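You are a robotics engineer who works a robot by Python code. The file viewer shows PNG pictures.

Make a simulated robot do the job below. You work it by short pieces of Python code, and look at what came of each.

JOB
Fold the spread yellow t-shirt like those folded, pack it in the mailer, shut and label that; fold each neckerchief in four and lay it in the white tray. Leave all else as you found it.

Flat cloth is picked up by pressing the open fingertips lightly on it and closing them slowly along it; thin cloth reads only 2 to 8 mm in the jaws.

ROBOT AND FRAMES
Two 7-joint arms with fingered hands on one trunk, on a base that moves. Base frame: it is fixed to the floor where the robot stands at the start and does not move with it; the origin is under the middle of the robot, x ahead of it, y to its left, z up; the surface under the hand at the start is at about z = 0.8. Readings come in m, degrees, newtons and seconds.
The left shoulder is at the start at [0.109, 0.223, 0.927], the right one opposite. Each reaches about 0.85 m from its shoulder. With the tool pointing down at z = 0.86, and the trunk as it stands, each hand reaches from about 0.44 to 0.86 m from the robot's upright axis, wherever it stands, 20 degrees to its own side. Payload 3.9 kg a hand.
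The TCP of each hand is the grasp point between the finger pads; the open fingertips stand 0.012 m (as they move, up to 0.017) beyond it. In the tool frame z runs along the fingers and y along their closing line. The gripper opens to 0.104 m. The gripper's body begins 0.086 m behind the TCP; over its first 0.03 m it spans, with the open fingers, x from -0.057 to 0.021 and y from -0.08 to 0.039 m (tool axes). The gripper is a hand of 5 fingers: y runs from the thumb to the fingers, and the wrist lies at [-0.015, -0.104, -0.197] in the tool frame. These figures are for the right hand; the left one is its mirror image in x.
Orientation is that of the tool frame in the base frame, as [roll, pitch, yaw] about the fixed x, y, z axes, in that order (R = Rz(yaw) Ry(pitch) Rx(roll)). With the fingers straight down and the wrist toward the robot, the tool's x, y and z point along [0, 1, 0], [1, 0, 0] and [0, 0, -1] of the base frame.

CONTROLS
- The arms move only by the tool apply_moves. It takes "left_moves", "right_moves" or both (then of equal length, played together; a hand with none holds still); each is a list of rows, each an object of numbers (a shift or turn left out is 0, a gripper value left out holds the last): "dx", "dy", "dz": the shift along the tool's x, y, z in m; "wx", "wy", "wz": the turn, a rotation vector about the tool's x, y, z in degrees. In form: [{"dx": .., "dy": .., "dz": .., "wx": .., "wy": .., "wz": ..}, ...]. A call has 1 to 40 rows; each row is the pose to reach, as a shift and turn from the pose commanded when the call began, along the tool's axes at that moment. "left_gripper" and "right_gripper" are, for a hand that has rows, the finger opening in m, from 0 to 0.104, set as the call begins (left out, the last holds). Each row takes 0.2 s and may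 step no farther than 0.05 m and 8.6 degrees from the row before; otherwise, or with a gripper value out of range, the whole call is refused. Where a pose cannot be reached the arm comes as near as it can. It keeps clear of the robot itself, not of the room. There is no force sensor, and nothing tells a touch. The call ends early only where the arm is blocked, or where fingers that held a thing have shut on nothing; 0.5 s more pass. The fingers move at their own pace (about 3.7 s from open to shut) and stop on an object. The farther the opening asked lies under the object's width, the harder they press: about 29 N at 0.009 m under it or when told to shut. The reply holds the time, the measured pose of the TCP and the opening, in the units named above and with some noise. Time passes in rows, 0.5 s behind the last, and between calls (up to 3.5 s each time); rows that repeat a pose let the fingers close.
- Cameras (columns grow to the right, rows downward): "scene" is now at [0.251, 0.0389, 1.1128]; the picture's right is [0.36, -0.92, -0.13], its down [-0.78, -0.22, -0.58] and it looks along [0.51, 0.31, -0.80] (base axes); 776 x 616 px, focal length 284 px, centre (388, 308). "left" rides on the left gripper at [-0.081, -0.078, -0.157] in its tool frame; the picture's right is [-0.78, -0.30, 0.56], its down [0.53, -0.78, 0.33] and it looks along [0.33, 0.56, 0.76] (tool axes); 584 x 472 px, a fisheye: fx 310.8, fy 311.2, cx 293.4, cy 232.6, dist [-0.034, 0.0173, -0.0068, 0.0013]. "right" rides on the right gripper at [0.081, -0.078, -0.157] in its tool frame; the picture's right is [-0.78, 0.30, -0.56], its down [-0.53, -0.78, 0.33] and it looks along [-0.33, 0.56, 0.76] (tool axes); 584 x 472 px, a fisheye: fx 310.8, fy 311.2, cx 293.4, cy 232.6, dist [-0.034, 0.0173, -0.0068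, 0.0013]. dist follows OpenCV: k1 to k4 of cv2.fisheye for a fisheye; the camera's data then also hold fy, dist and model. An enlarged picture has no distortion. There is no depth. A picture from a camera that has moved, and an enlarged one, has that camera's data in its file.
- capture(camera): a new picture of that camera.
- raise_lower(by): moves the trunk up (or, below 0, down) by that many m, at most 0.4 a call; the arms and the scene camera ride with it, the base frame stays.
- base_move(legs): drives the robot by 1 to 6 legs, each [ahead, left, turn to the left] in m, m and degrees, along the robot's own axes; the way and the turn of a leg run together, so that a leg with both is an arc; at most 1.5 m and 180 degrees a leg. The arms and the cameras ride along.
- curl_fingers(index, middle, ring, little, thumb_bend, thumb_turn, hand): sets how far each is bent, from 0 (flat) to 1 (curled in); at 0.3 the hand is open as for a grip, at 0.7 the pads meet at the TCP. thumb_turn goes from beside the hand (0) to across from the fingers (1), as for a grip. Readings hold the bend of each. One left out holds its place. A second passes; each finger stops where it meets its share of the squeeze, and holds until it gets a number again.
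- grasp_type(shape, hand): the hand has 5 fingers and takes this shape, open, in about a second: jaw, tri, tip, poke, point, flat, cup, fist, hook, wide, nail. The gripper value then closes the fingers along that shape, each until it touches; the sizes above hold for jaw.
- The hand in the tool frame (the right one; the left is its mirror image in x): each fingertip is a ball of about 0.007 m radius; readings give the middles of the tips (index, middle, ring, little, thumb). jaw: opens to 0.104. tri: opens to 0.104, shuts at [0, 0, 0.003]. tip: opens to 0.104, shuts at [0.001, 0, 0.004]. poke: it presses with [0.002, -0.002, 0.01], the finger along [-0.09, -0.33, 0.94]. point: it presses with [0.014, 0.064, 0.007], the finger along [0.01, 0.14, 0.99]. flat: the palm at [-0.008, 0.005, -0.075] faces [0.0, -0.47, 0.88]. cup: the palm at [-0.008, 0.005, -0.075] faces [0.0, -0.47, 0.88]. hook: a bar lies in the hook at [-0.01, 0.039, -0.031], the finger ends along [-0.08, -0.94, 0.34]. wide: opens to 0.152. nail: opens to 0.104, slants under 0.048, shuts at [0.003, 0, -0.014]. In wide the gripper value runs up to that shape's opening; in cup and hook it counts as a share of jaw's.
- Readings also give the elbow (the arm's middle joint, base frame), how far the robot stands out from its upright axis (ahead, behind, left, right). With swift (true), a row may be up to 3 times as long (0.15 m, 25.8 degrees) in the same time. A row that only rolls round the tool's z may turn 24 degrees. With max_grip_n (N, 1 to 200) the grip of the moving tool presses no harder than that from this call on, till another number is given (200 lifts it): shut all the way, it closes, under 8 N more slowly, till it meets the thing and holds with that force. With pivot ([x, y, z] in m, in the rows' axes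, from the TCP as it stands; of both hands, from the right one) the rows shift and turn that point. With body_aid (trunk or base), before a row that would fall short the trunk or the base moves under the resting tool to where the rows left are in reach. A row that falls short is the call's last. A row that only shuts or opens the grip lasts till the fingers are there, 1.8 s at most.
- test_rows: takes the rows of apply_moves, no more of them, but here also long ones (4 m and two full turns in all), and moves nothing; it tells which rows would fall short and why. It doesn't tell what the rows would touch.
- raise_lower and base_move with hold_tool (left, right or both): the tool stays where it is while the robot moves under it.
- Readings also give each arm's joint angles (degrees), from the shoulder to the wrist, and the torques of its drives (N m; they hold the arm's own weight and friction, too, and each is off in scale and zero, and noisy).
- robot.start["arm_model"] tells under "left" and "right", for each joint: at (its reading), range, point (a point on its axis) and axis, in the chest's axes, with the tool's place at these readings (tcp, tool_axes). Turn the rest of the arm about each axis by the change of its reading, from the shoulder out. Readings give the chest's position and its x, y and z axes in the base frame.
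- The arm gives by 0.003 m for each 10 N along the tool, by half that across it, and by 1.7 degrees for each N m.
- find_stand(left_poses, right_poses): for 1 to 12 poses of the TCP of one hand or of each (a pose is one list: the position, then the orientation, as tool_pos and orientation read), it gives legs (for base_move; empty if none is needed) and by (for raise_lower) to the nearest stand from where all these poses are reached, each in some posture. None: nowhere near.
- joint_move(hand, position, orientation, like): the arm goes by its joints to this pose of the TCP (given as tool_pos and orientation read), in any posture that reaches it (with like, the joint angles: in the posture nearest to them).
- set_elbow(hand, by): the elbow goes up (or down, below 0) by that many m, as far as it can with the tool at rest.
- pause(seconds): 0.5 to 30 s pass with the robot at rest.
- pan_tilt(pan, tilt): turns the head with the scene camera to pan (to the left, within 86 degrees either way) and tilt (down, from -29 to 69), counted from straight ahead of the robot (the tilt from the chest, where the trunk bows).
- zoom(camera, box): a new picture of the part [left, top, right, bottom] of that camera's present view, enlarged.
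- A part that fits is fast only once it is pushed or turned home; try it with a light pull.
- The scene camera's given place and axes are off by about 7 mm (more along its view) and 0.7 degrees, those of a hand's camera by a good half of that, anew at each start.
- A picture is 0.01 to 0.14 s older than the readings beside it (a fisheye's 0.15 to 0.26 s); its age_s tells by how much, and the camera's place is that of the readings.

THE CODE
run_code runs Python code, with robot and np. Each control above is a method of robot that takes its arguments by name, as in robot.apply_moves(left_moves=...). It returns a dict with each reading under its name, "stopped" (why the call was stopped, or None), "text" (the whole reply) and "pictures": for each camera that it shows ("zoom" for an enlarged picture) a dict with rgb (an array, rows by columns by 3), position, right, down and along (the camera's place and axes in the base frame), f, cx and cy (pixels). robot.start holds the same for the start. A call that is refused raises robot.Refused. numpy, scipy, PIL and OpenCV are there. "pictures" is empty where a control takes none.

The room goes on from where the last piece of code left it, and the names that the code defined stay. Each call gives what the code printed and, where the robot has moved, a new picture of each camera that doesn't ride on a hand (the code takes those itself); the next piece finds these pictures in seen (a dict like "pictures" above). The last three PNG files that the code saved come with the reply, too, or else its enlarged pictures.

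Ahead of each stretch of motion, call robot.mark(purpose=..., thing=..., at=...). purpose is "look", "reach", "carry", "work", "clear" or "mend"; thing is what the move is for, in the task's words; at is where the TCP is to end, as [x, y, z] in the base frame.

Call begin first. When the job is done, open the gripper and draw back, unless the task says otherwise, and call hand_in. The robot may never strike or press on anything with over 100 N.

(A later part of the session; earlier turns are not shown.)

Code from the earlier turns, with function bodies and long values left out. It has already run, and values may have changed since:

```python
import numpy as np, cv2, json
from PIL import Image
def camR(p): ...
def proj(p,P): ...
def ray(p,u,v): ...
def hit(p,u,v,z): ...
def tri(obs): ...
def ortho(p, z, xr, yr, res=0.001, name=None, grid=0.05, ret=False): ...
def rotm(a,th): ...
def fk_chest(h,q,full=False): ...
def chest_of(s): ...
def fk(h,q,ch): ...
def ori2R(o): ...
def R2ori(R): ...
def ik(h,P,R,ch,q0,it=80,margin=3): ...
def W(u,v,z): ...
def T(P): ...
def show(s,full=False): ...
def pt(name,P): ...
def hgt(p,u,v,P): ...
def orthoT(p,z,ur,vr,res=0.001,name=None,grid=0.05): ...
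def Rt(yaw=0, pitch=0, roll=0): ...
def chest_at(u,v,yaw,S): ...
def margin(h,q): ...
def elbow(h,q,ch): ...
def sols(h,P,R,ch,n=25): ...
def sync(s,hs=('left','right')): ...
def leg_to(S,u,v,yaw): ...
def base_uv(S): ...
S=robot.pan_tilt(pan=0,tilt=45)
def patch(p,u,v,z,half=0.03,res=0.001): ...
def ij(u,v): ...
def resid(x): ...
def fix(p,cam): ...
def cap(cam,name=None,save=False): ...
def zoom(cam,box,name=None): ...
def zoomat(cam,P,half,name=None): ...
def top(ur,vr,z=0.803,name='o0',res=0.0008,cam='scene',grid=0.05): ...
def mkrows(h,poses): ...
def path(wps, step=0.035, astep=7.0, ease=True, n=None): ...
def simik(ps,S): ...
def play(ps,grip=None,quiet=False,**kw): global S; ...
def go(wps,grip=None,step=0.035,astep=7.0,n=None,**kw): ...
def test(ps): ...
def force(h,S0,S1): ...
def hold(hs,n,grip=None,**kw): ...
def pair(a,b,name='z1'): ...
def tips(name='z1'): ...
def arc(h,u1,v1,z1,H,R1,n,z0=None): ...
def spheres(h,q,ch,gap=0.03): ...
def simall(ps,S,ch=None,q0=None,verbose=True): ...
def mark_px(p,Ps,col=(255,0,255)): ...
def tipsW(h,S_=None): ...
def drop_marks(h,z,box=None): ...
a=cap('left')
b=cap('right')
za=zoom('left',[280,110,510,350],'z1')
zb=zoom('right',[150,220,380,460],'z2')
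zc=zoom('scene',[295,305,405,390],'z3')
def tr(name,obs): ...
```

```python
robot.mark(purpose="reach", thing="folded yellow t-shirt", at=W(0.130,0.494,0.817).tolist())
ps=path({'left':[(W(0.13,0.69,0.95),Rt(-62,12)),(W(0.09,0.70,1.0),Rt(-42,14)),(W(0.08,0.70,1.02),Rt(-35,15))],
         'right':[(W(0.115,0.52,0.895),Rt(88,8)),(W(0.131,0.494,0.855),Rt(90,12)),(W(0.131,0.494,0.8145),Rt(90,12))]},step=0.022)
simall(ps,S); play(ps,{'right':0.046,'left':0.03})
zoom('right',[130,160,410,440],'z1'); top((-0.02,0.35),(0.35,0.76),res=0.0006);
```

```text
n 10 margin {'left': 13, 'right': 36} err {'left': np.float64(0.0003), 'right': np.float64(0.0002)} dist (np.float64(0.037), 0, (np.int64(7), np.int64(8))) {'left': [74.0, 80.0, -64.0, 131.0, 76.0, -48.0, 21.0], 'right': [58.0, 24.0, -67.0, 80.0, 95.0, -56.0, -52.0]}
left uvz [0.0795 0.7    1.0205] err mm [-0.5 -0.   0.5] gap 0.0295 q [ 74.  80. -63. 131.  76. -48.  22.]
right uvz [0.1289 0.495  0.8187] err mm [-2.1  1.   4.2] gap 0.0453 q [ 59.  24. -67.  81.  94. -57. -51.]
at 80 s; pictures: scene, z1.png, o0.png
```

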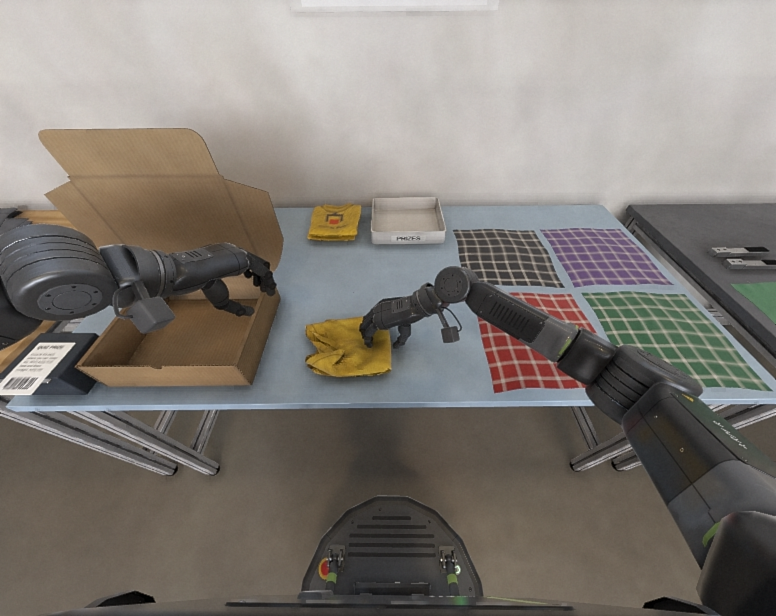

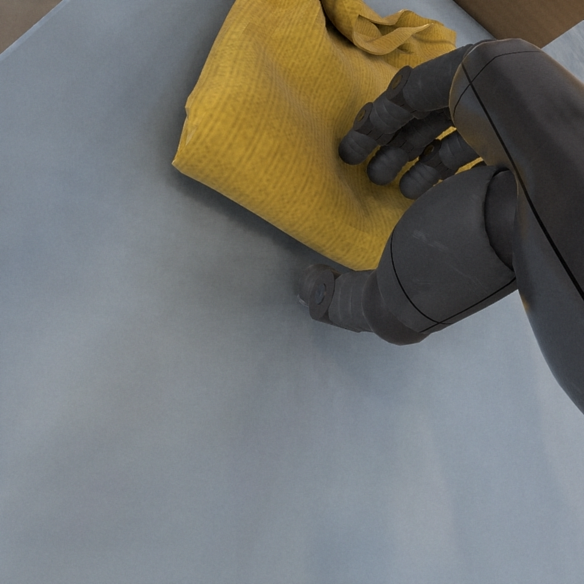

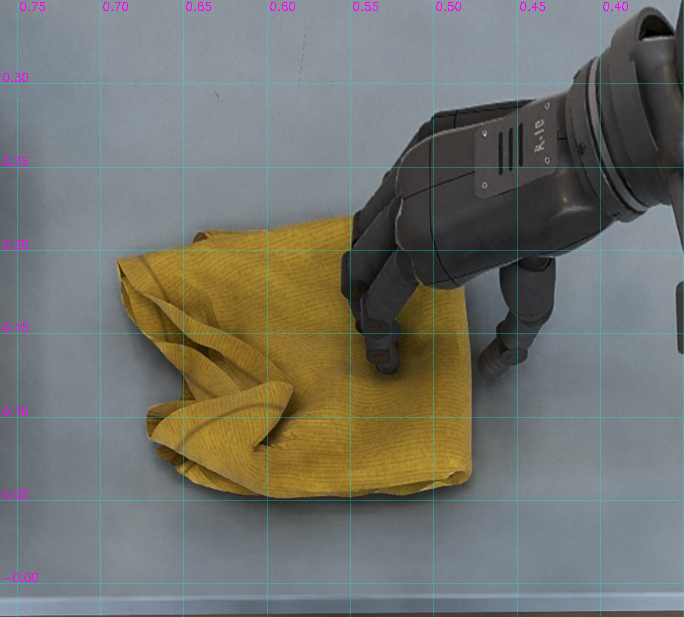

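```python
hold(['right'],2,{'right':0.0})
z_a=zoom('right',[130,160,410,440]); 
robot.mark(purpose="carry", thing="folded yellow t-shirt", at=W(0.16,0.56,1.09).tolist())
ps=path({'right':[(W(0.133,0.505,0.865),Rt(90,12)),(W(0.14,0.545,0.94),Rt(90,8))],'left':[(W(0.08,0.72,1.03),Rt(-35,15)),(W(0.08,0.76,1.04),Rt(-30,15))]},step=0.02)
simall(ps,S); play(ps)
pair(z_a,cap('right')); zoom('scene',[280,250,480,400],'z2'); cap('left','z3',True); show(S,True)
```

```text
right uvz [0.1297 0.4955 0.8188] err mm [-1.3  1.5  4.3] gap 0.0 q [ 59.  24. -66.  81.  94. -57. -52.]
n 8 margin {'right': 40, 'left': 14} err {'right': np.float64(0.0001), 'left': np.float64(0.0002)} dist (np.float64(0.164), 7, (np.int64(0), np.int64(10))) {'right': [74.0, 17.0, -67.0, 81.0, 93.0, -65.0, -35.0], 'left': [75.0, 88.0, -62.0, 127.0, 85.0, -47.0, 14.0]}
right uvz [0.1378 0.5458 0.9412] err mm [-2.2  0.8  1.2] gap 0.0 q [ 74.  17. -67.  82.  93. -65. -34.]
left uvz [0.0803 0.7597 1.0398] err mm [ 0.3 -0.3 -0.2] gap 0.0295 q [ 74.  88. -61. 128.  84. -48.  14.]
Traceback (most recent call last):
  File "code43", line 7, in <module>
    pair(z_a,cap('right')); zoom('scene',[280,250,480,400],'z2'); cap('left','z3',True); show(S,True)
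    ~~~~^^^^^^^^^^^^^^^^^^
  File "code28", line 8, in pair
    def pair(a,b,name='z1'): Image.fromarray(np.hstack([a['rgb'],b['rgb']])).save(name+'.png')
                                             ~~~~~~~~~^^^^^^^^^^^^^^^^^^^^^
ValueError: all the input array dimensions except for the concatenation axis must match exactly, but along dimension 0, the array at index 0 has size 584 and the array at index 1 has size 472
at 85 s; pictures: scene, 164_zoom.png
```

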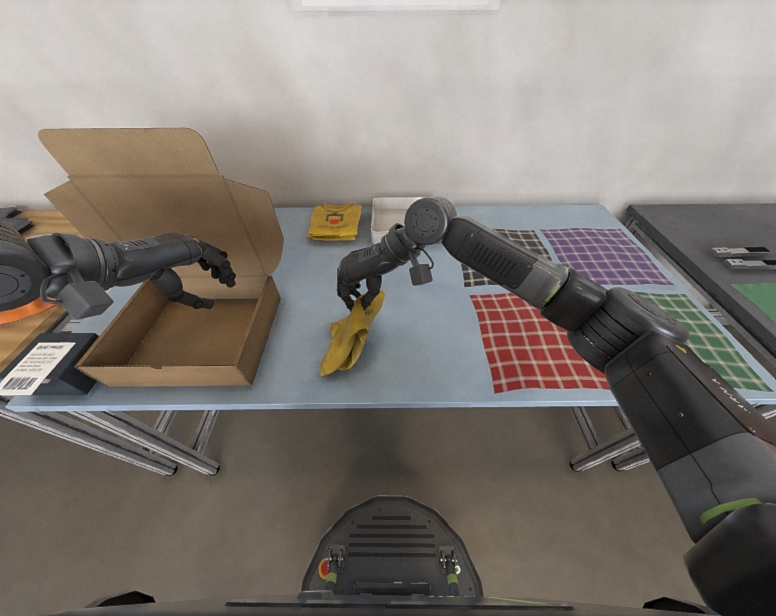

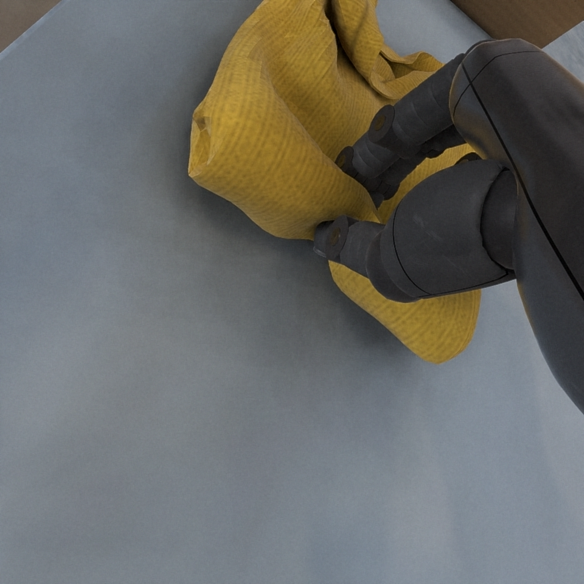

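```python
def pair(a,b,name='z1'):
    A,B=a['rgb'],b['rgb']; h=max(A.shape[0],B.shape[0])
    Image.fromarray(np.hstack([np.pad(x,((0,h-x.shape[0]),(0,0),(0,0))) for x in (A,B)])).save(name+'.png')
pair(zoom('right',[130,160,410,440]),cap('left')); zoom('scene',[290,270,430,385],'z2'); show(S,True)
```

```text
t 85.1 stopped None []
left uvz [0.0803 0.7597 1.0398] ori [164.9, 0.3, 68.5] gap 0.0295 q [74.2, 87.7, -60.8, 127.6, 84.5, -47.7, 14.5]
   bend [0.59, 0.59, 0.58, 0.58, 0.59, 1.0] tips [[-0.0066, 0.0221, 0.0044], [0.0105, 0.0223, 0.0039], [0.0289, 0.0236, 0.0003], [0.0421, 0.024, -0.0119], [0.0001, -0.023, 0.0024]] tq [6.29, 3.82, 6.35, -0.42, -0.2, 0.91, 0.1]
right uvz [0.1378 0.5458 0.9412] ori [172.1, -0.1, -171.6] gap 0.0 q [73.7, 17.1, -66.8, 82.0, 93.1, -65.4, -34.5]
   bend [0.69, 0.7, 0.72, 0.72, 0.69, 1.0] tips [[0.0082, 0.0067, 0.0053], [-0.0061, 0.0054, 0.0049], [-0.0267, -0.0001, 0.0003], [-0.0428, 0.0016, -0.0126], [0.0018, -0.0107, 0.0023]] tq [14.79, -2.24, 5.69, 3.01, 0.38, 0.8, 0.06]
base [-0.085, 0.4208, 8.0] chest [-0.0977, 0.4219, 1.1585] [0.9892, 0.1371, -0.0526] travel [-0.274, 0.118] head [0.1, 45.0]
at 87 s; pictures: z1.png, z2.png
```

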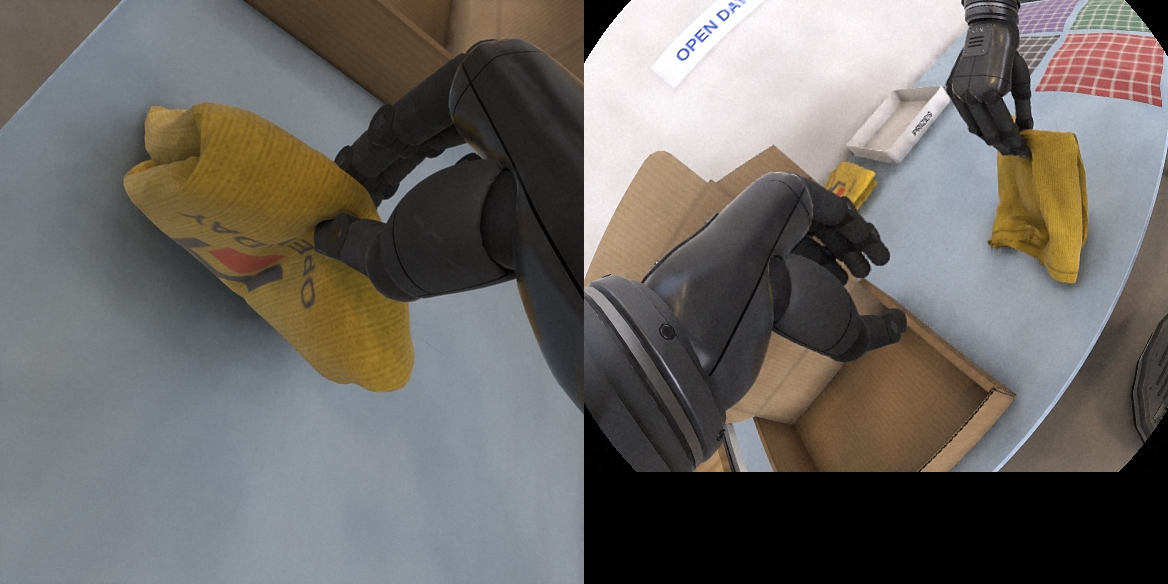

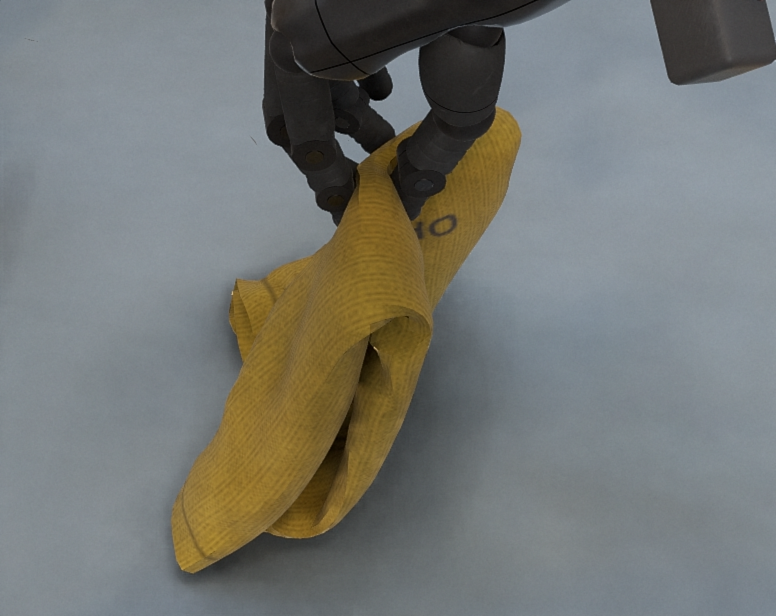

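```python
robot.mark(purpose="carry", thing="folded yellow t-shirt", at=W(0.165,0.90,1.10).tolist())
ps=path({'right':[(W(0.15,0.545,1.01),Rt(90,5)),(W(0.16,0.47,1.10),Rt(90,4))]},step=0.025)
simall(ps,S); play(ps)
pl=cap('left'); zz=zoom('scene',[300,200,520,380],'z2'); pair(zoom('right',[130,160,410,440]),pl)
```

```text
n 9 margin {'right': 31} err {'right': np.float64(0.0003)} dist (np.float64(0.157), 2, (np.int64(0), np.int64(7))) {'right': [90.0, 20.0, -60.0, 75.0, 104.0, -84.0, -34.0]}
right uvz [0.158  0.4714 1.1011] err mm [-2.   1.4  1.1] gap 0.0 q [ 90.  21. -60.  76. 104. -84. -34.]
at 90 s; pictures: scene, z2.png, z1.png
```

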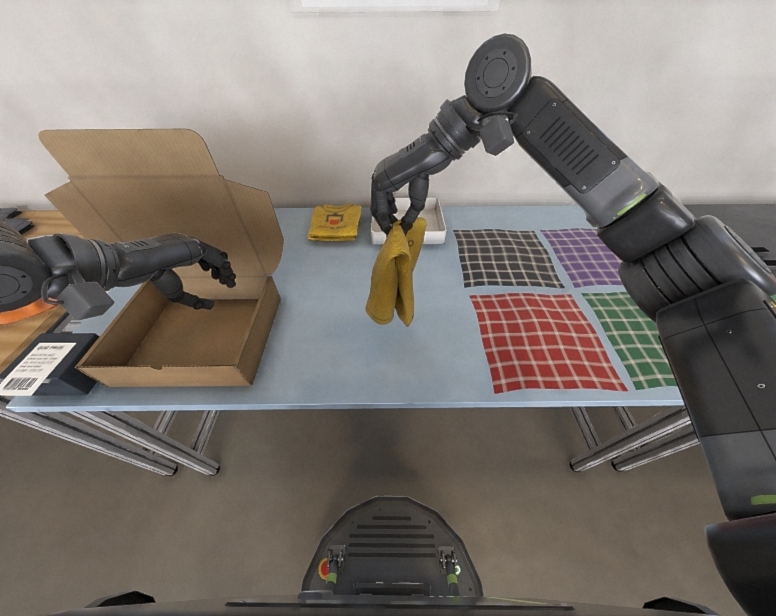

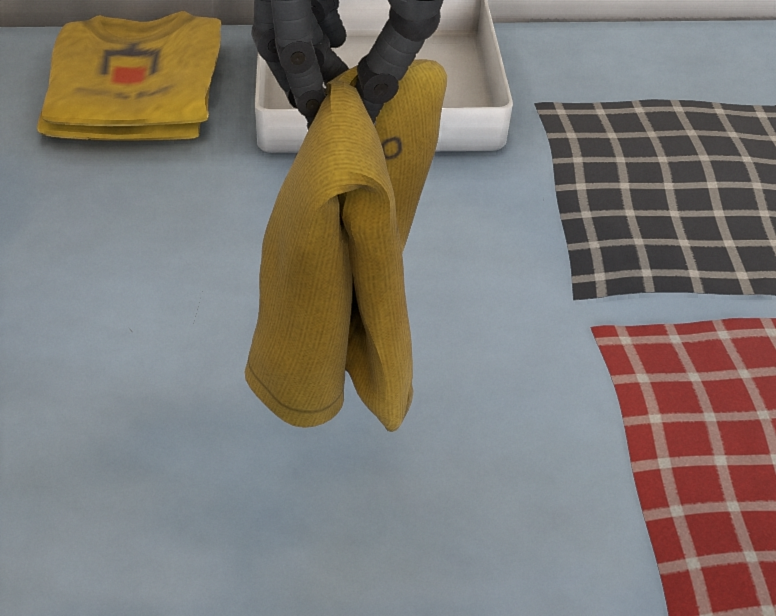

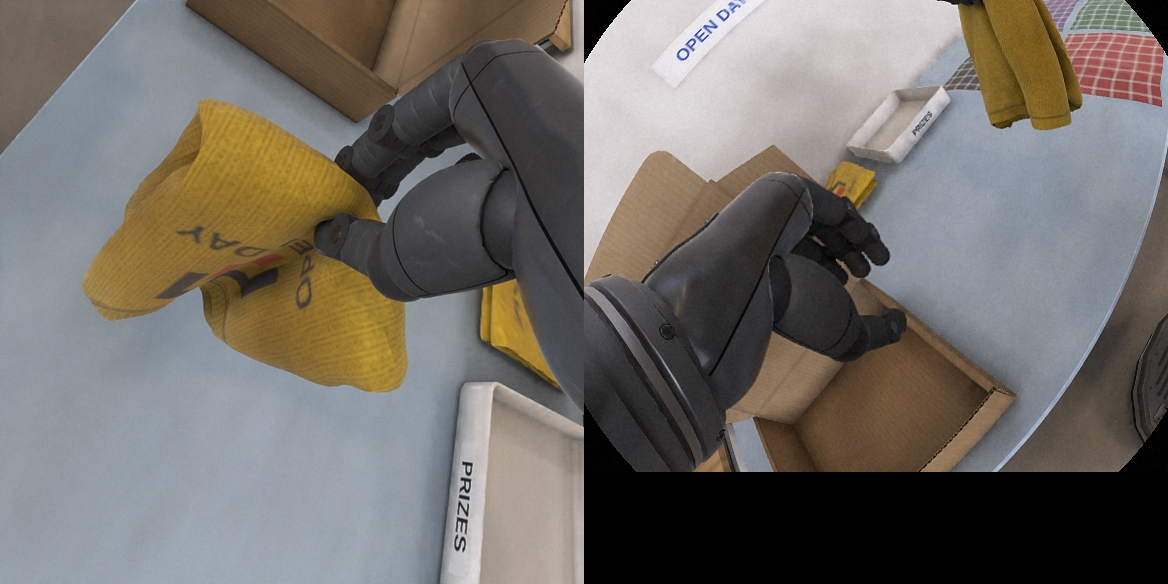

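```python
robot.mark(purpose="work", thing="folded yellow t-shirt", at=W(0.14,0.63,0.828).tolist())
ps=path({'right':[(W(0.15,0.435,1.03),Rt(90,4)),(W(0.145,0.45,0.975),Rt(90,-3)),(W(0.14,0.525,0.925),Rt(90,-15)),(W(0.14,0.595,0.862),Rt(90,-26)),(W(0.14,0.635,0.830),Rt(90,-30))]},step=0.02)
simall(ps,S); test(ps)
play(ps)
pl=cap('left'); pair(zoom('right',[100,160,410,470]),pl); top((-0.02,0.35),(0.35,0.76),res=0.0006);
```

```text
n 20 margin {'right': 3} err {'right': np.float64(0.0171)} dist (np.float64(0.066), 18, (np.int64(7), np.int64(17))) {'right': [78.0, -20.0, -83.0, 38.0, 75.0, -78.0, -32.0]}
right hand would fall short: row 20 (row 20: joint 2 at its end (1 is at the shoulder); short by 0.006 m and 1.0 degrees; the last pose is in reach with the trunk moved by -0.15 m; with body_aid the robot looks for a place from which the rows are in reach)
right fingertips at the last pose, as now bent (base frame): [[0.364, 0.652, 0.823], [0.378, 0.652, 0.824], [0.399, 0.653, 0.831], [0.413, 0.663, 0.84], [0.372, 0.639, 0.833]]
!! None t the shoulder); short by 0.006 m and 1.0 degrees)
right joints allow a turn about the tool's z of: [70.0, 0.0]
trunk travel left (down, up): [-0.274, 0.118]
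robot x, y, heading: [-0.085, 0.4208, 8.0]
stands out: [0.55, 0.38, 0.62, 0.29]
chest position: [-0.0979, 0.4229, 1.1585]
chest axes: [[0.9892, 0.137, -0.0527], [-0.1373, 0.9905, -0.0026], [0.0518, 0.0098, 0.9986]]
head pan, tilt: [0.1, 45.0]
right uvz [0.138  0.6309 0.8346] err mm [0. 0. 0.] gap 0.0 q [ 81. -23. -89.  32.  84. -77. -35.]
at 95 s; pictures: scene, z1.png, o0.png
```

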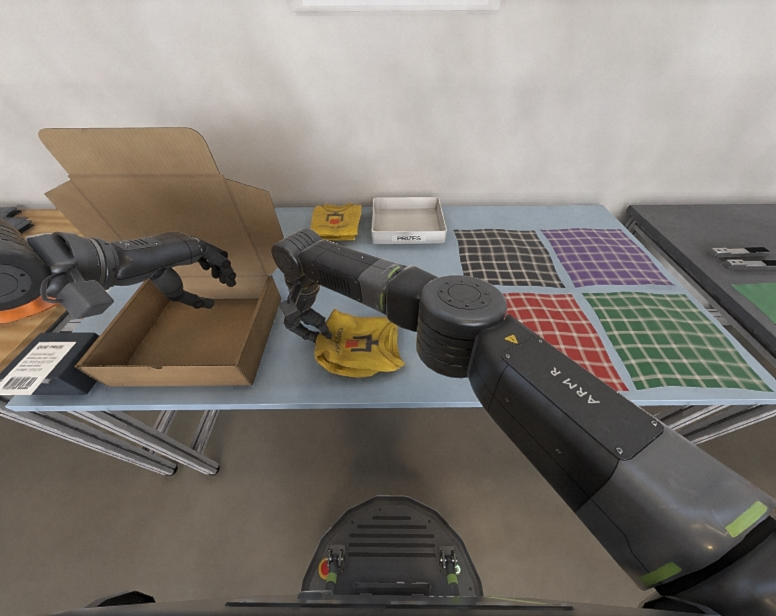

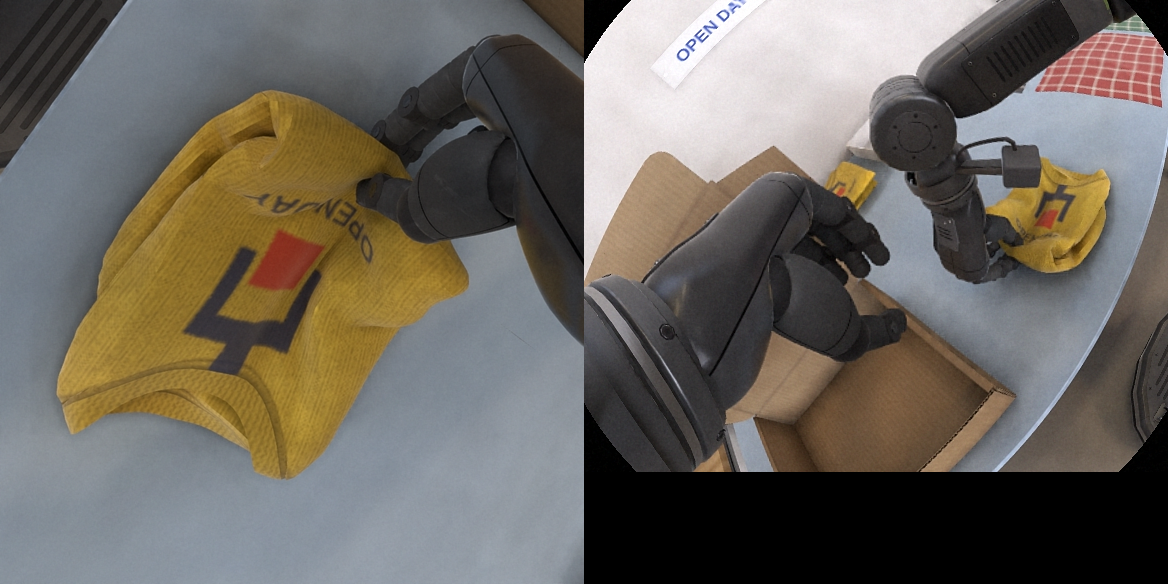

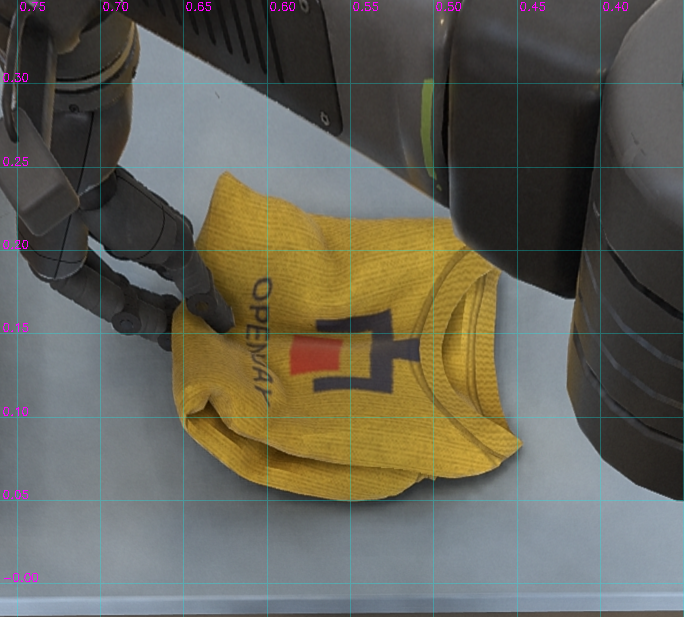

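```python
robot.mark(purpose="clear", thing="folded yellow t-shirt", at=W(0.13,0.66,0.90).tolist())
ps=path({'right':[(W(0.138,0.636,0.833),Rt(90,-22)),(W(0.138,0.655,0.829),Rt(90,-6)),(W(0.138,0.685,0.830),Rt(90,4)),(W(0.135,0.695,0.86),Rt(88,8)),(W(0.125,0.66,0.91),Rt(86,8))]},step=0.014,astep=5)
simall(ps,S); test(ps)
```

```text
n 15 margin {'right': 3} err {'right': np.float64(0.0026)} dist (np.float64(0.061), 13, (np.int64(0), np.int64(10))) {'right': [77.0, 2.0, -78.0, 72.0, 88.0, -54.0, -24.0]}
every row is in reach
right fingertips at the last pose, as now bent (base frame): [[0.346, 0.677, 0.907], [0.36, 0.677, 0.906], [0.382, 0.673, 0.91], [0.397, 0.675, 0.922], [0.354, 0.662, 0.905]]
at 95 s; pictures: scene
```

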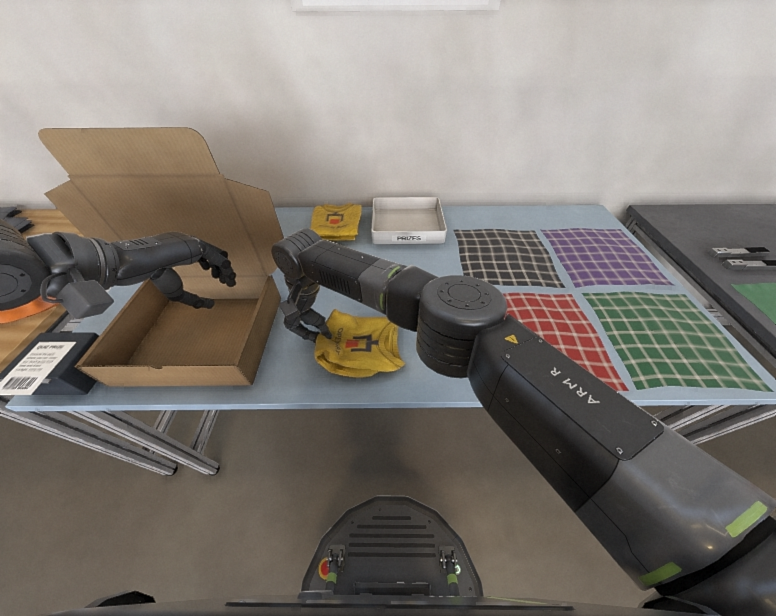

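```python
play(ps,{'right':0.04})
pl=cap('left'); pair(cap('right'),pl); top((-0.02,0.35),(0.35,0.76),res=0.0006);
```

```text
right uvz [0.1237 0.6595 0.91  ] err mm [-1.3 -0.5  0. ] gap 0.0422 q [ 80.   3. -84.  73.  93. -49. -24.]
at 99 s; pictures: scene, z1.png, o0.png
```

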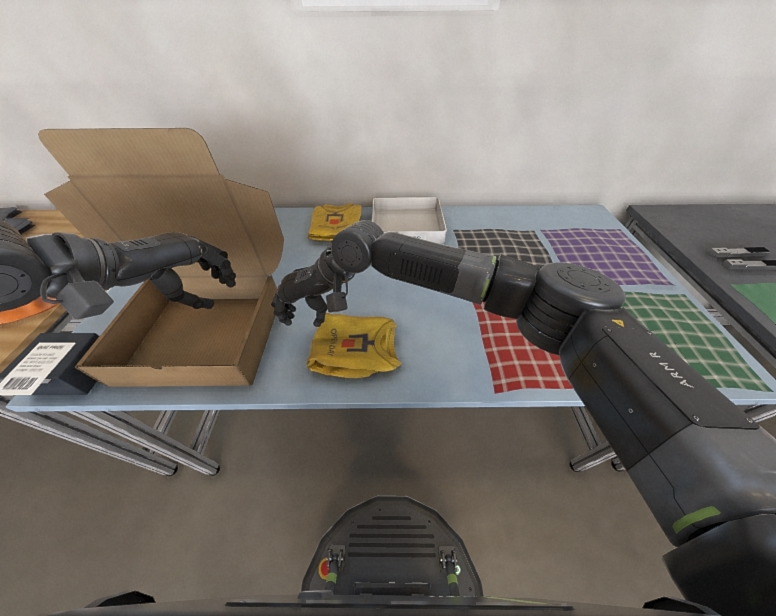

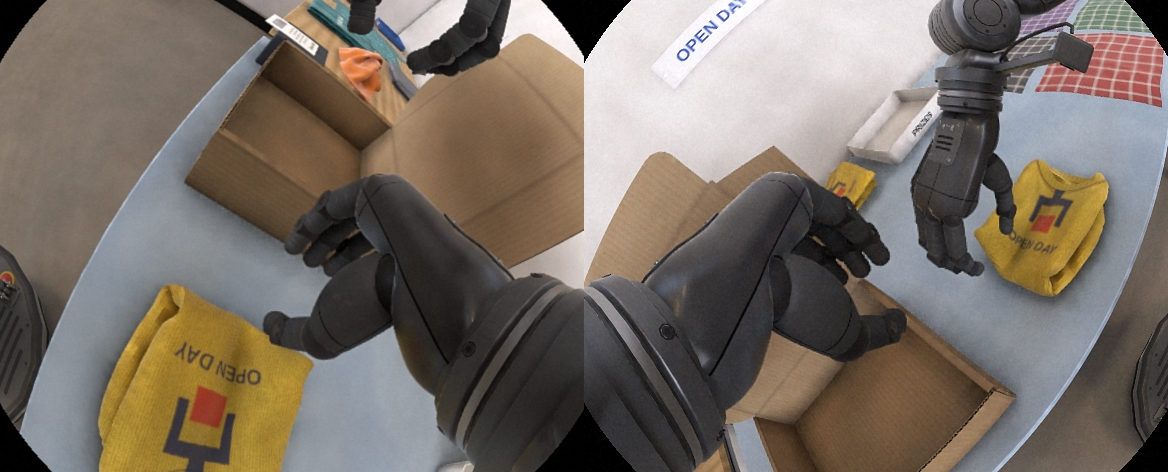

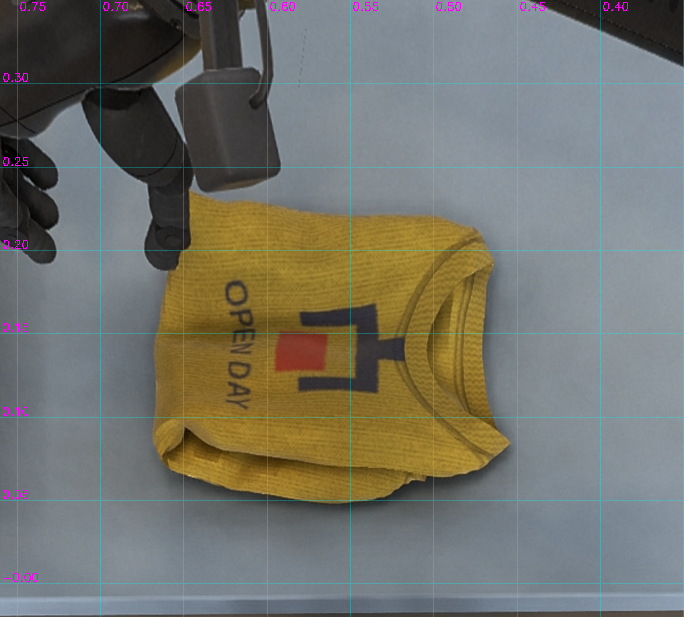

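```python
za=zoom('left',[380,140,550,310],'z1'); zb=zoom('right',[80,262,330,472],'z2'); zc=zoom('scene',[295,305,410,390],'z3')
```

```text
at 99 s; pictures: z1.png, z2.png, z3.png
```

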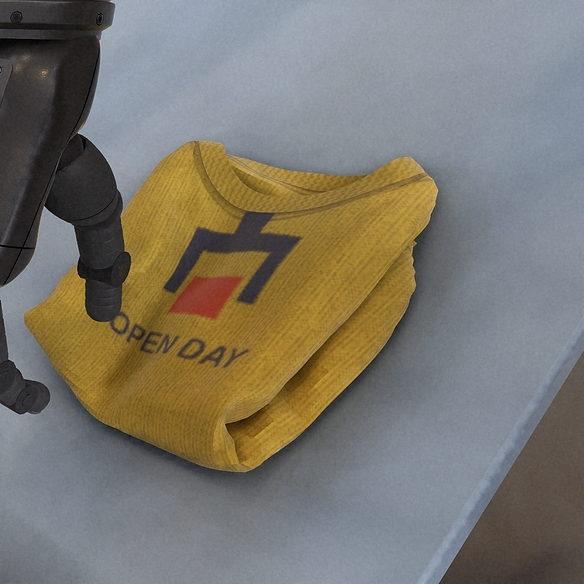

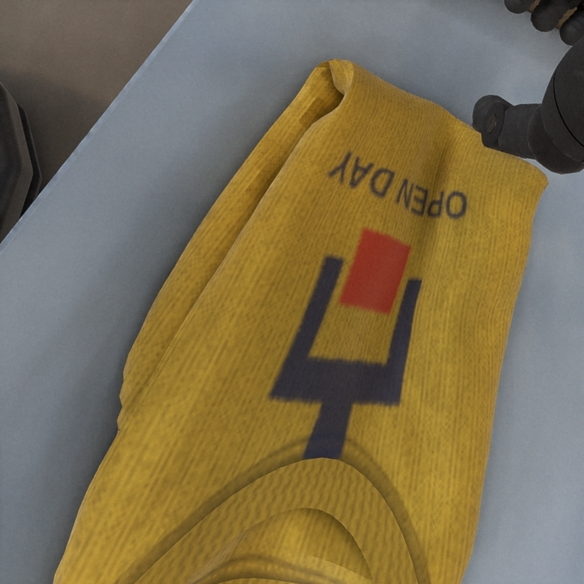

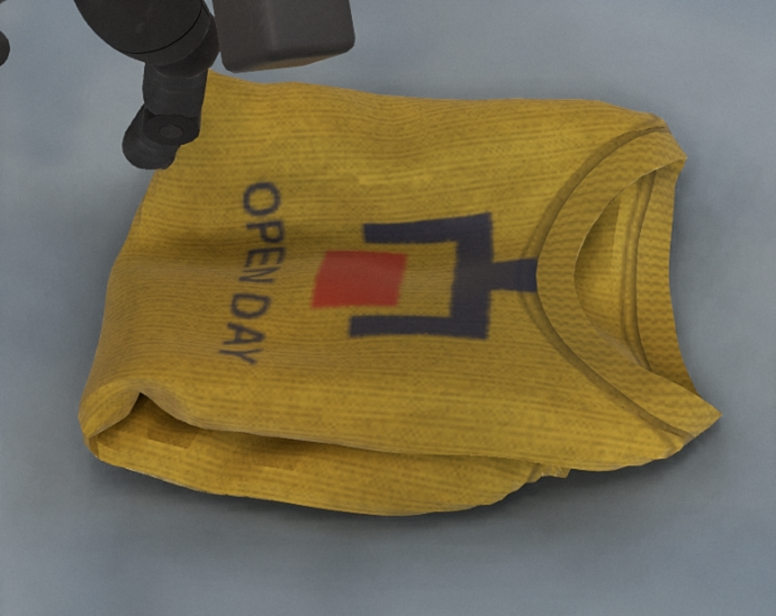

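```python
tr('red c',[(za,205,298),(zb,375,270),(zc,360,280)])
tr('O',[(za,120,324),(zb,457,205),(zc,262,198)])
tr('Y',[(za,235,358),(zb,340,170),(zc,238,352)])
tr('near fold top',[(za,226,423),(zb,345,92),(zc,141,392)])
tr('far corner',[(za,24,317),(zb,548,180)])
tr('collar near',[(za,412,157),(zc,721,414)])
tr('neck',[(za,260,212),(zb,325,457),(zc,537,275)])
# mailer
s4=cap('scene'); zm=zoom('scene',[60,260,300,400],'z1'); zr=zoom('right',[170,20,400,260],'z2'); zl=zoom('left',[150,260,450,472],'z3')
```

```text
red c [0.1258 0.575  0.8207] [0.0006 0.0014 0.0012]
O [0.1547 0.6106 0.829 ] [0.0012 0.0013 0.0011]
Y [0.089  0.6084 0.8335] [0.0009 0.0024 0.0023]
near fold top [0.0765 0.6408 0.8305] [0.0008 0.0003 0.0008]
far corner [0.2003 0.6345 0.8458] [0.001 0.001]
collar near [0.0838 0.4541 0.8059] [0.0006 0.0006]
neck [0.1277 0.5146 0.8225] [0.0007 0.0019 0.0013]
at 99 s; pictures: z1.png, z2.png, z3.png
```

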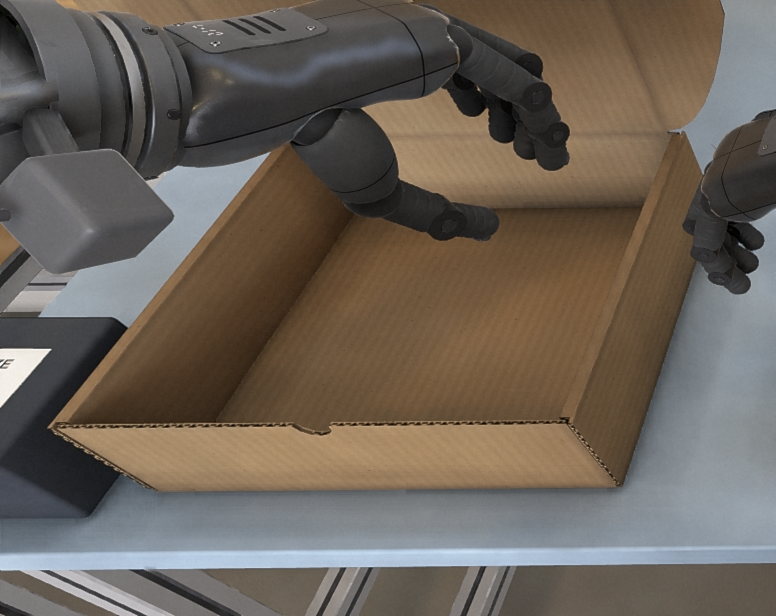

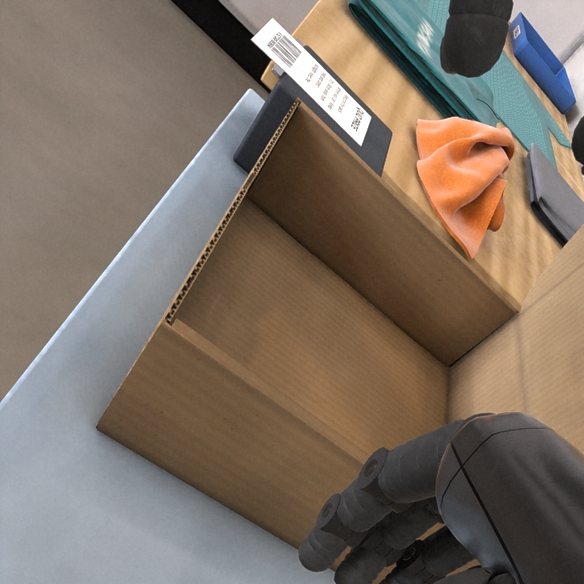

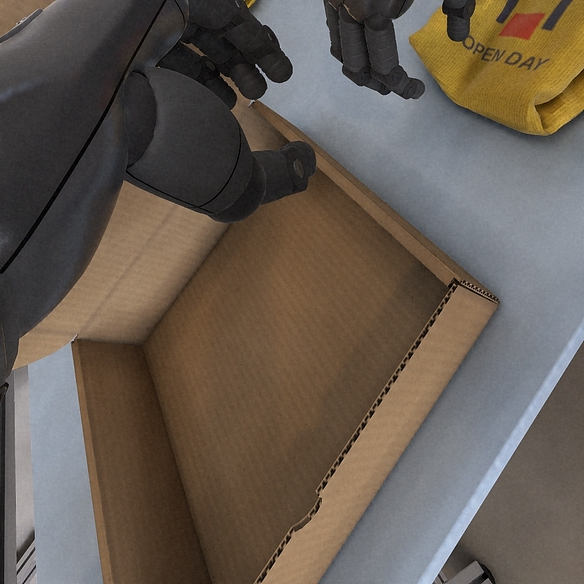

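```python
tr('FR top',[(zm,570,420),(zr,168,321),(zl,457,281)])
tr('FR bot',[(zm,621,486),(zr,97,428),(zl,499,301)])
tr('FL top',[(zm,52,428),(zr,298,99)])
tr('notch',[(zm,313,433),(zl,308,515)])
tr('BL top',[(zr,519,311),(zl,76,339)])
tr('BL in bot',[(zr,449,366),(zl,143,344)])
tr('BR top',[(zm,679,132),(zl,254,102)])
for ul,ur_ in [(0.185,0.085)]:
  for bv in [0.93]:
    ch=chest_at(-0.348,bv,0,S)
    ps={'left':[(W(ul+0.03,v,z),Rt(-86,p)) for v,z,p in [(0.85,1.09,0),(0.86,0.98,0),(0.93,0.9,5),(0.99,0.83,10)]],
        'right':[(W(ur_+0.03,v,z),Rt(86,p)) for v,z,p in [(0.85,1.09,0),(0.86,0.98,0),(0.93,0.9,-10),(0.99,0.83,-20)]]}
    simall(ps,S,ch,q0={'left':[78,29,-72,80,105,-62,-43],'right':[70,22,-60,101,80,-82,-16]})
```

```text
FR top [0.0352 0.7766 0.8838] [0.0008 0.0005 0.0006]
FR bot [0.0348 0.776  0.7987] [0.0004 0.0003 0.0001]
FL top [0.0316 1.0818 0.8839] [0.0008 0.0008]
notch [0.0347 0.9361 0.8707] [0.0003 0.0003]
BL top [0.2815 1.075  0.8871] [0.0021 0.0021]
BL in bot [0.2783 1.0699 0.8072] [0.0014 0.0014]
BR top [0.2883 0.7807 0.8823] [0.001 0.001]
n 4 margin {'left': 25, 'right': 22} err {'left': np.float64(0.0), 'right': np.float64(0.0)} dist (np.float64(0.015), 3, (np.int64(15), np.int64(12))) {'left': [68.0, 25.0, -71.0, 61.0, 109.0, -61.0, -66.0], 'right': [68.0, 5.0, -73.0, 75.0, 69.0, -81.0, -22.0]}
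at 99 s; pictures: none, as the robot has not moved
```

```python
for bv in [0.80,0.82]:
    ch=chest_at(-0.335,bv,0,S)
    ps={'left':[(W(u,v,z),Rt(-86,p)) for u,v,z,p in [(0.187,0.634,0.815,12),(0.19,0.66,1.0,5),(0.195,0.82,1.09,0),(0.197,0.83,0.98,0),(0.197,0.93,0.9,0),(0.197,0.995,0.825,0)]],
        'right':[(W(u,v,z),Rt(86,p)) for u,v,z,p in [(0.083,0.651,0.815,-12),(0.086,0.665,1.0,-5),(0.091,0.82,1.09,0),(0.093,0.83,0.98,0),(0.093,0.93,0.9,-8),(0.093,0.995,0.825,-12)]]}
    simall(ps,S,ch,q0={'left':[75,-9,-80,41,90,-57,-42],'right':[43,49,-49,99,96,-65,-57]})
robot.mark(purpose="reach", thing="folded yellow t-shirt", at=W(0.124,0.66,0.91).tolist())
S=robot.base_move(legs=[leg_to(S,-0.335,0.815,0)],hold_tool='both'); show(S); sync(S); print(base_uv(S))
```

```text
n 6 margin {'left': 22, 'right': 13} err {'left': np.float64(0.0001), 'right': np.float64(0.0)} dist (np.float64(0.013), 5, (np.int64(15), np.int64(12))) {'left': [67.0, 41.0, -69.0, 71.0, 104.0, -69.0, -66.0], 'right': [68.0, -10.0, -76.0, 63.0, 67.0, -71.0, -17.0]}
n 6 margin {'left': 18, 'right': 16} err {'left': np.float64(0.0003), 'right': np.float64(0.0001)} dist (np.float64(0.013), 5, (np.int64(15), np.int64(12))) {'left': [67.0, 39.0, -70.0, 72.0, 103.0, -67.0, -63.0], 'right': [67.0, -7.0, -76.0, 68.0, 67.0, -71.0, -17.0]}
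t 105.9 stopped None []
left uvz [0.0796 0.763  1.0404] ori [165.0, 0.3, 68.7] gap 0.0295 q [86.0, 20.8, -73.7, 124.9, 43.4, -86.8, 68.4]
right uvz [0.1241 0.6635 0.9094] ori [172.0, 0.3, -175.0] gap 0.0422 q [73.1, 53.6, -74.5, 97.4, 112.8, -60.1, -53.7]
base [-0.12, 0.7612, 8.6] chest [-0.1343, 0.7585, 1.1591] [0.9876, 0.1481, -0.0526] travel [-0.274, 0.117] head [0.1, 45.0]
[-0.3325  0.8186  0.2   ]
at 106 s; pictures: scene
```

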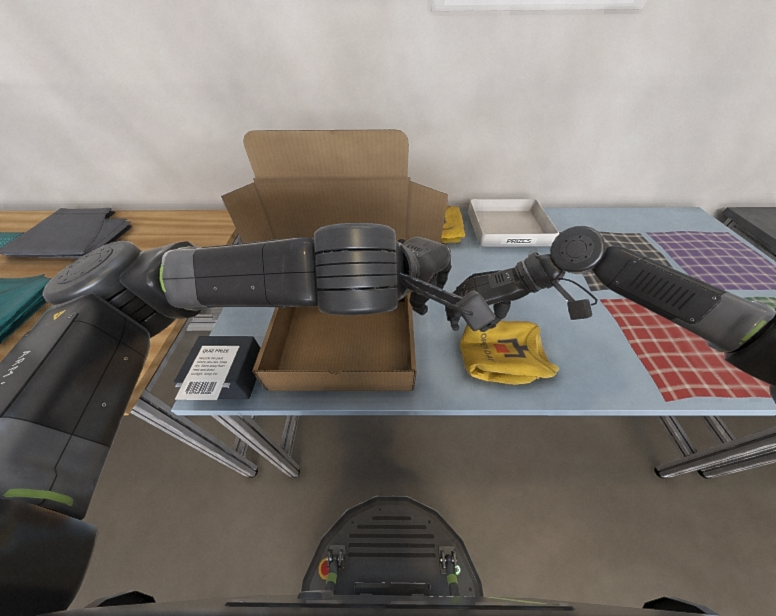

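```python
OBST={'wallR':((0.034,0.288),(0.776,0.787),(0.8,0.884)),'wallL':((0.034,0.288),(1.075,1.086),(0.8,0.884)),'wallF':((0.034,0.038),(0.776,1.086),(0.8,0.884)),
      'lid':((0.284,0.295),(0.713,1.15),(0.8,1.21)),'disp':((-0.03,0.13),(1.10,1.22),(0.8,0.87))}
def obst(ps,S,gap=0.03,ch=None,q0=None,O_=None):
    ch=ch or chest_of(S)
    for h in ps:
        q=np.array((q0 or {}).get(h,S[h+'_joint angles'])); best={}
        for i,(P,R) in enumerate(ps[h]):
            q,e=ik(h,P,R,ch,q); c,r=spheres(h,q,ch,gap); c=T(c)
            for n,b in (O_ or OBST).items():
                b=np.array(b); d=np.linalg.norm(c-np.clip(c,b[:,0],b[:,1]),axis=1)-r
                if n not in best or d.min()<best[n][0]: best[n]=(round(float(d.min()),3),i,int(d.argmin()))
        print(h,{n:b for n,b in best.items() if b[0]<0.05})
ps=path({'left':[(W(0.15,0.72,0.98),Rt(-65,13)),(W(0.186,0.65,0.91),Rt(-86,12)),(W(0.187,0.636,0.868),Rt(-86,12))],
         'right':[(W(0.09,0.645,0.90),Rt(86,2)),(W(0.083,0.648,0.88),Rt(86,-6)),(W(0.083,0.651,0.862),Rt(86,-10))]},step=0.03)
simall(ps,S); obst(ps,S); test(ps)
```

```text
n 12 margin {'left': 21, 'right': 37} err {'left': np.float64(0.0003), 'right': np.float64(0.0001)} dist (np.float64(0.012), 6, (np.int64(0), np.int64(11))) {'left': [73.0, -1.0, -76.0, 56.0, 97.0, -50.0, -44.0], 'right': [76.0, 52.0, -84.0, 107.0, 94.0, -64.0, -36.0]}
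left {'lid': (0.037, 10, 17)}
right {}
every row is in reach
left fingertips at the last pose, as now bent (base frame): [[0.419, 0.635, 0.868], [0.436, 0.639, 0.869], [0.452, 0.642, 0.873], [0.466, 0.647, 0.885], [0.415, 0.68, 0.86]]
right fingertips at the last pose, as now bent (base frame): [[0.307, 0.684, 0.853], [0.324, 0.686, 0.853], [0.341, 0.687, 0.857], [0.355, 0.693, 0.869], [0.317, 0.629, 0.864]]
at 106 s; pictures: scene
```

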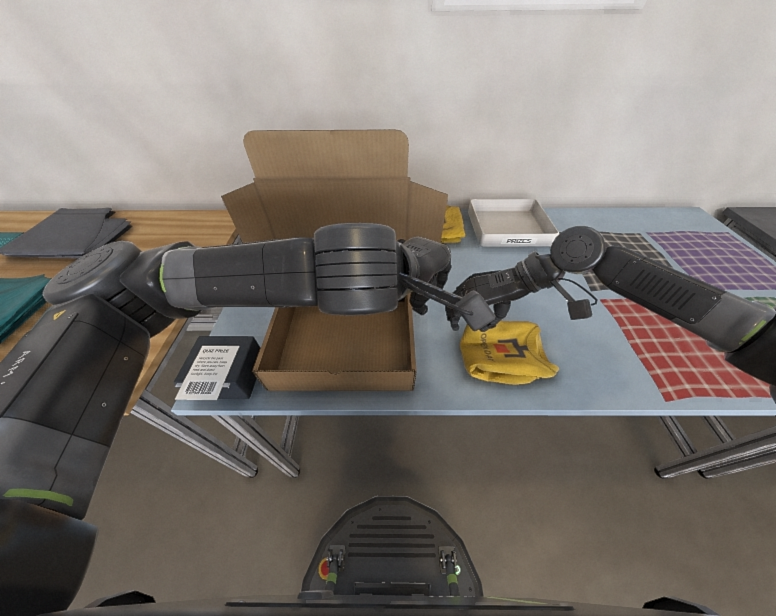

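```python
ps=path({'left':[(W(0.172,0.73,0.985),Rt(-68,13)),(W(0.190,0.655,0.91),Rt(-86,12)),(W(0.187,0.636,0.868),Rt(-86,12))],
         'right':[(W(0.083,0.642,0.895),Rt(86,2)),(W(0.082,0.648,0.878),Rt(86,-6)),(W(0.083,0.651,0.862),Rt(86,-10))]},step=0.03)
simall(ps,S); obst(ps,S)
play(ps,{'left':0.042,'right':0.042})
pair(drop_marks('left',0.812),drop_marks('right',0.812)); top((-0.02,0.35),(0.35,0.76),res=0.0006);
```

```text
n 12 margin {'left': 21, 'right': 37} err {'left': np.float64(0.0002), 'right': np.float64(0.0002)} dist (np.float64(0.023), 11, (np.int64(15), np.int64(12))) {'left': [72.0, -1.0, -75.0, 56.0, 96.0, -50.0, -44.0], 'right': [76.0, 52.0, -83.0, 107.0, 94.0, -64.0, -35.0]}
left {'lid': (0.034, 9, 17)}
right {}
left uvz [0.1869 0.6378 0.8681] err mm [-0.1  1.8  0.1] gap 0.0406 q [ 71.  -1. -73.  56.  94. -51. -43.]
right uvz [0.0826 0.6527 0.8617] err mm [-0.4  1.7 -0.3] gap 0.0428 q [ 75.  52. -82. 107.  93. -64. -35.]
at 110 s; pictures: scene, z1.png, o0.png
```

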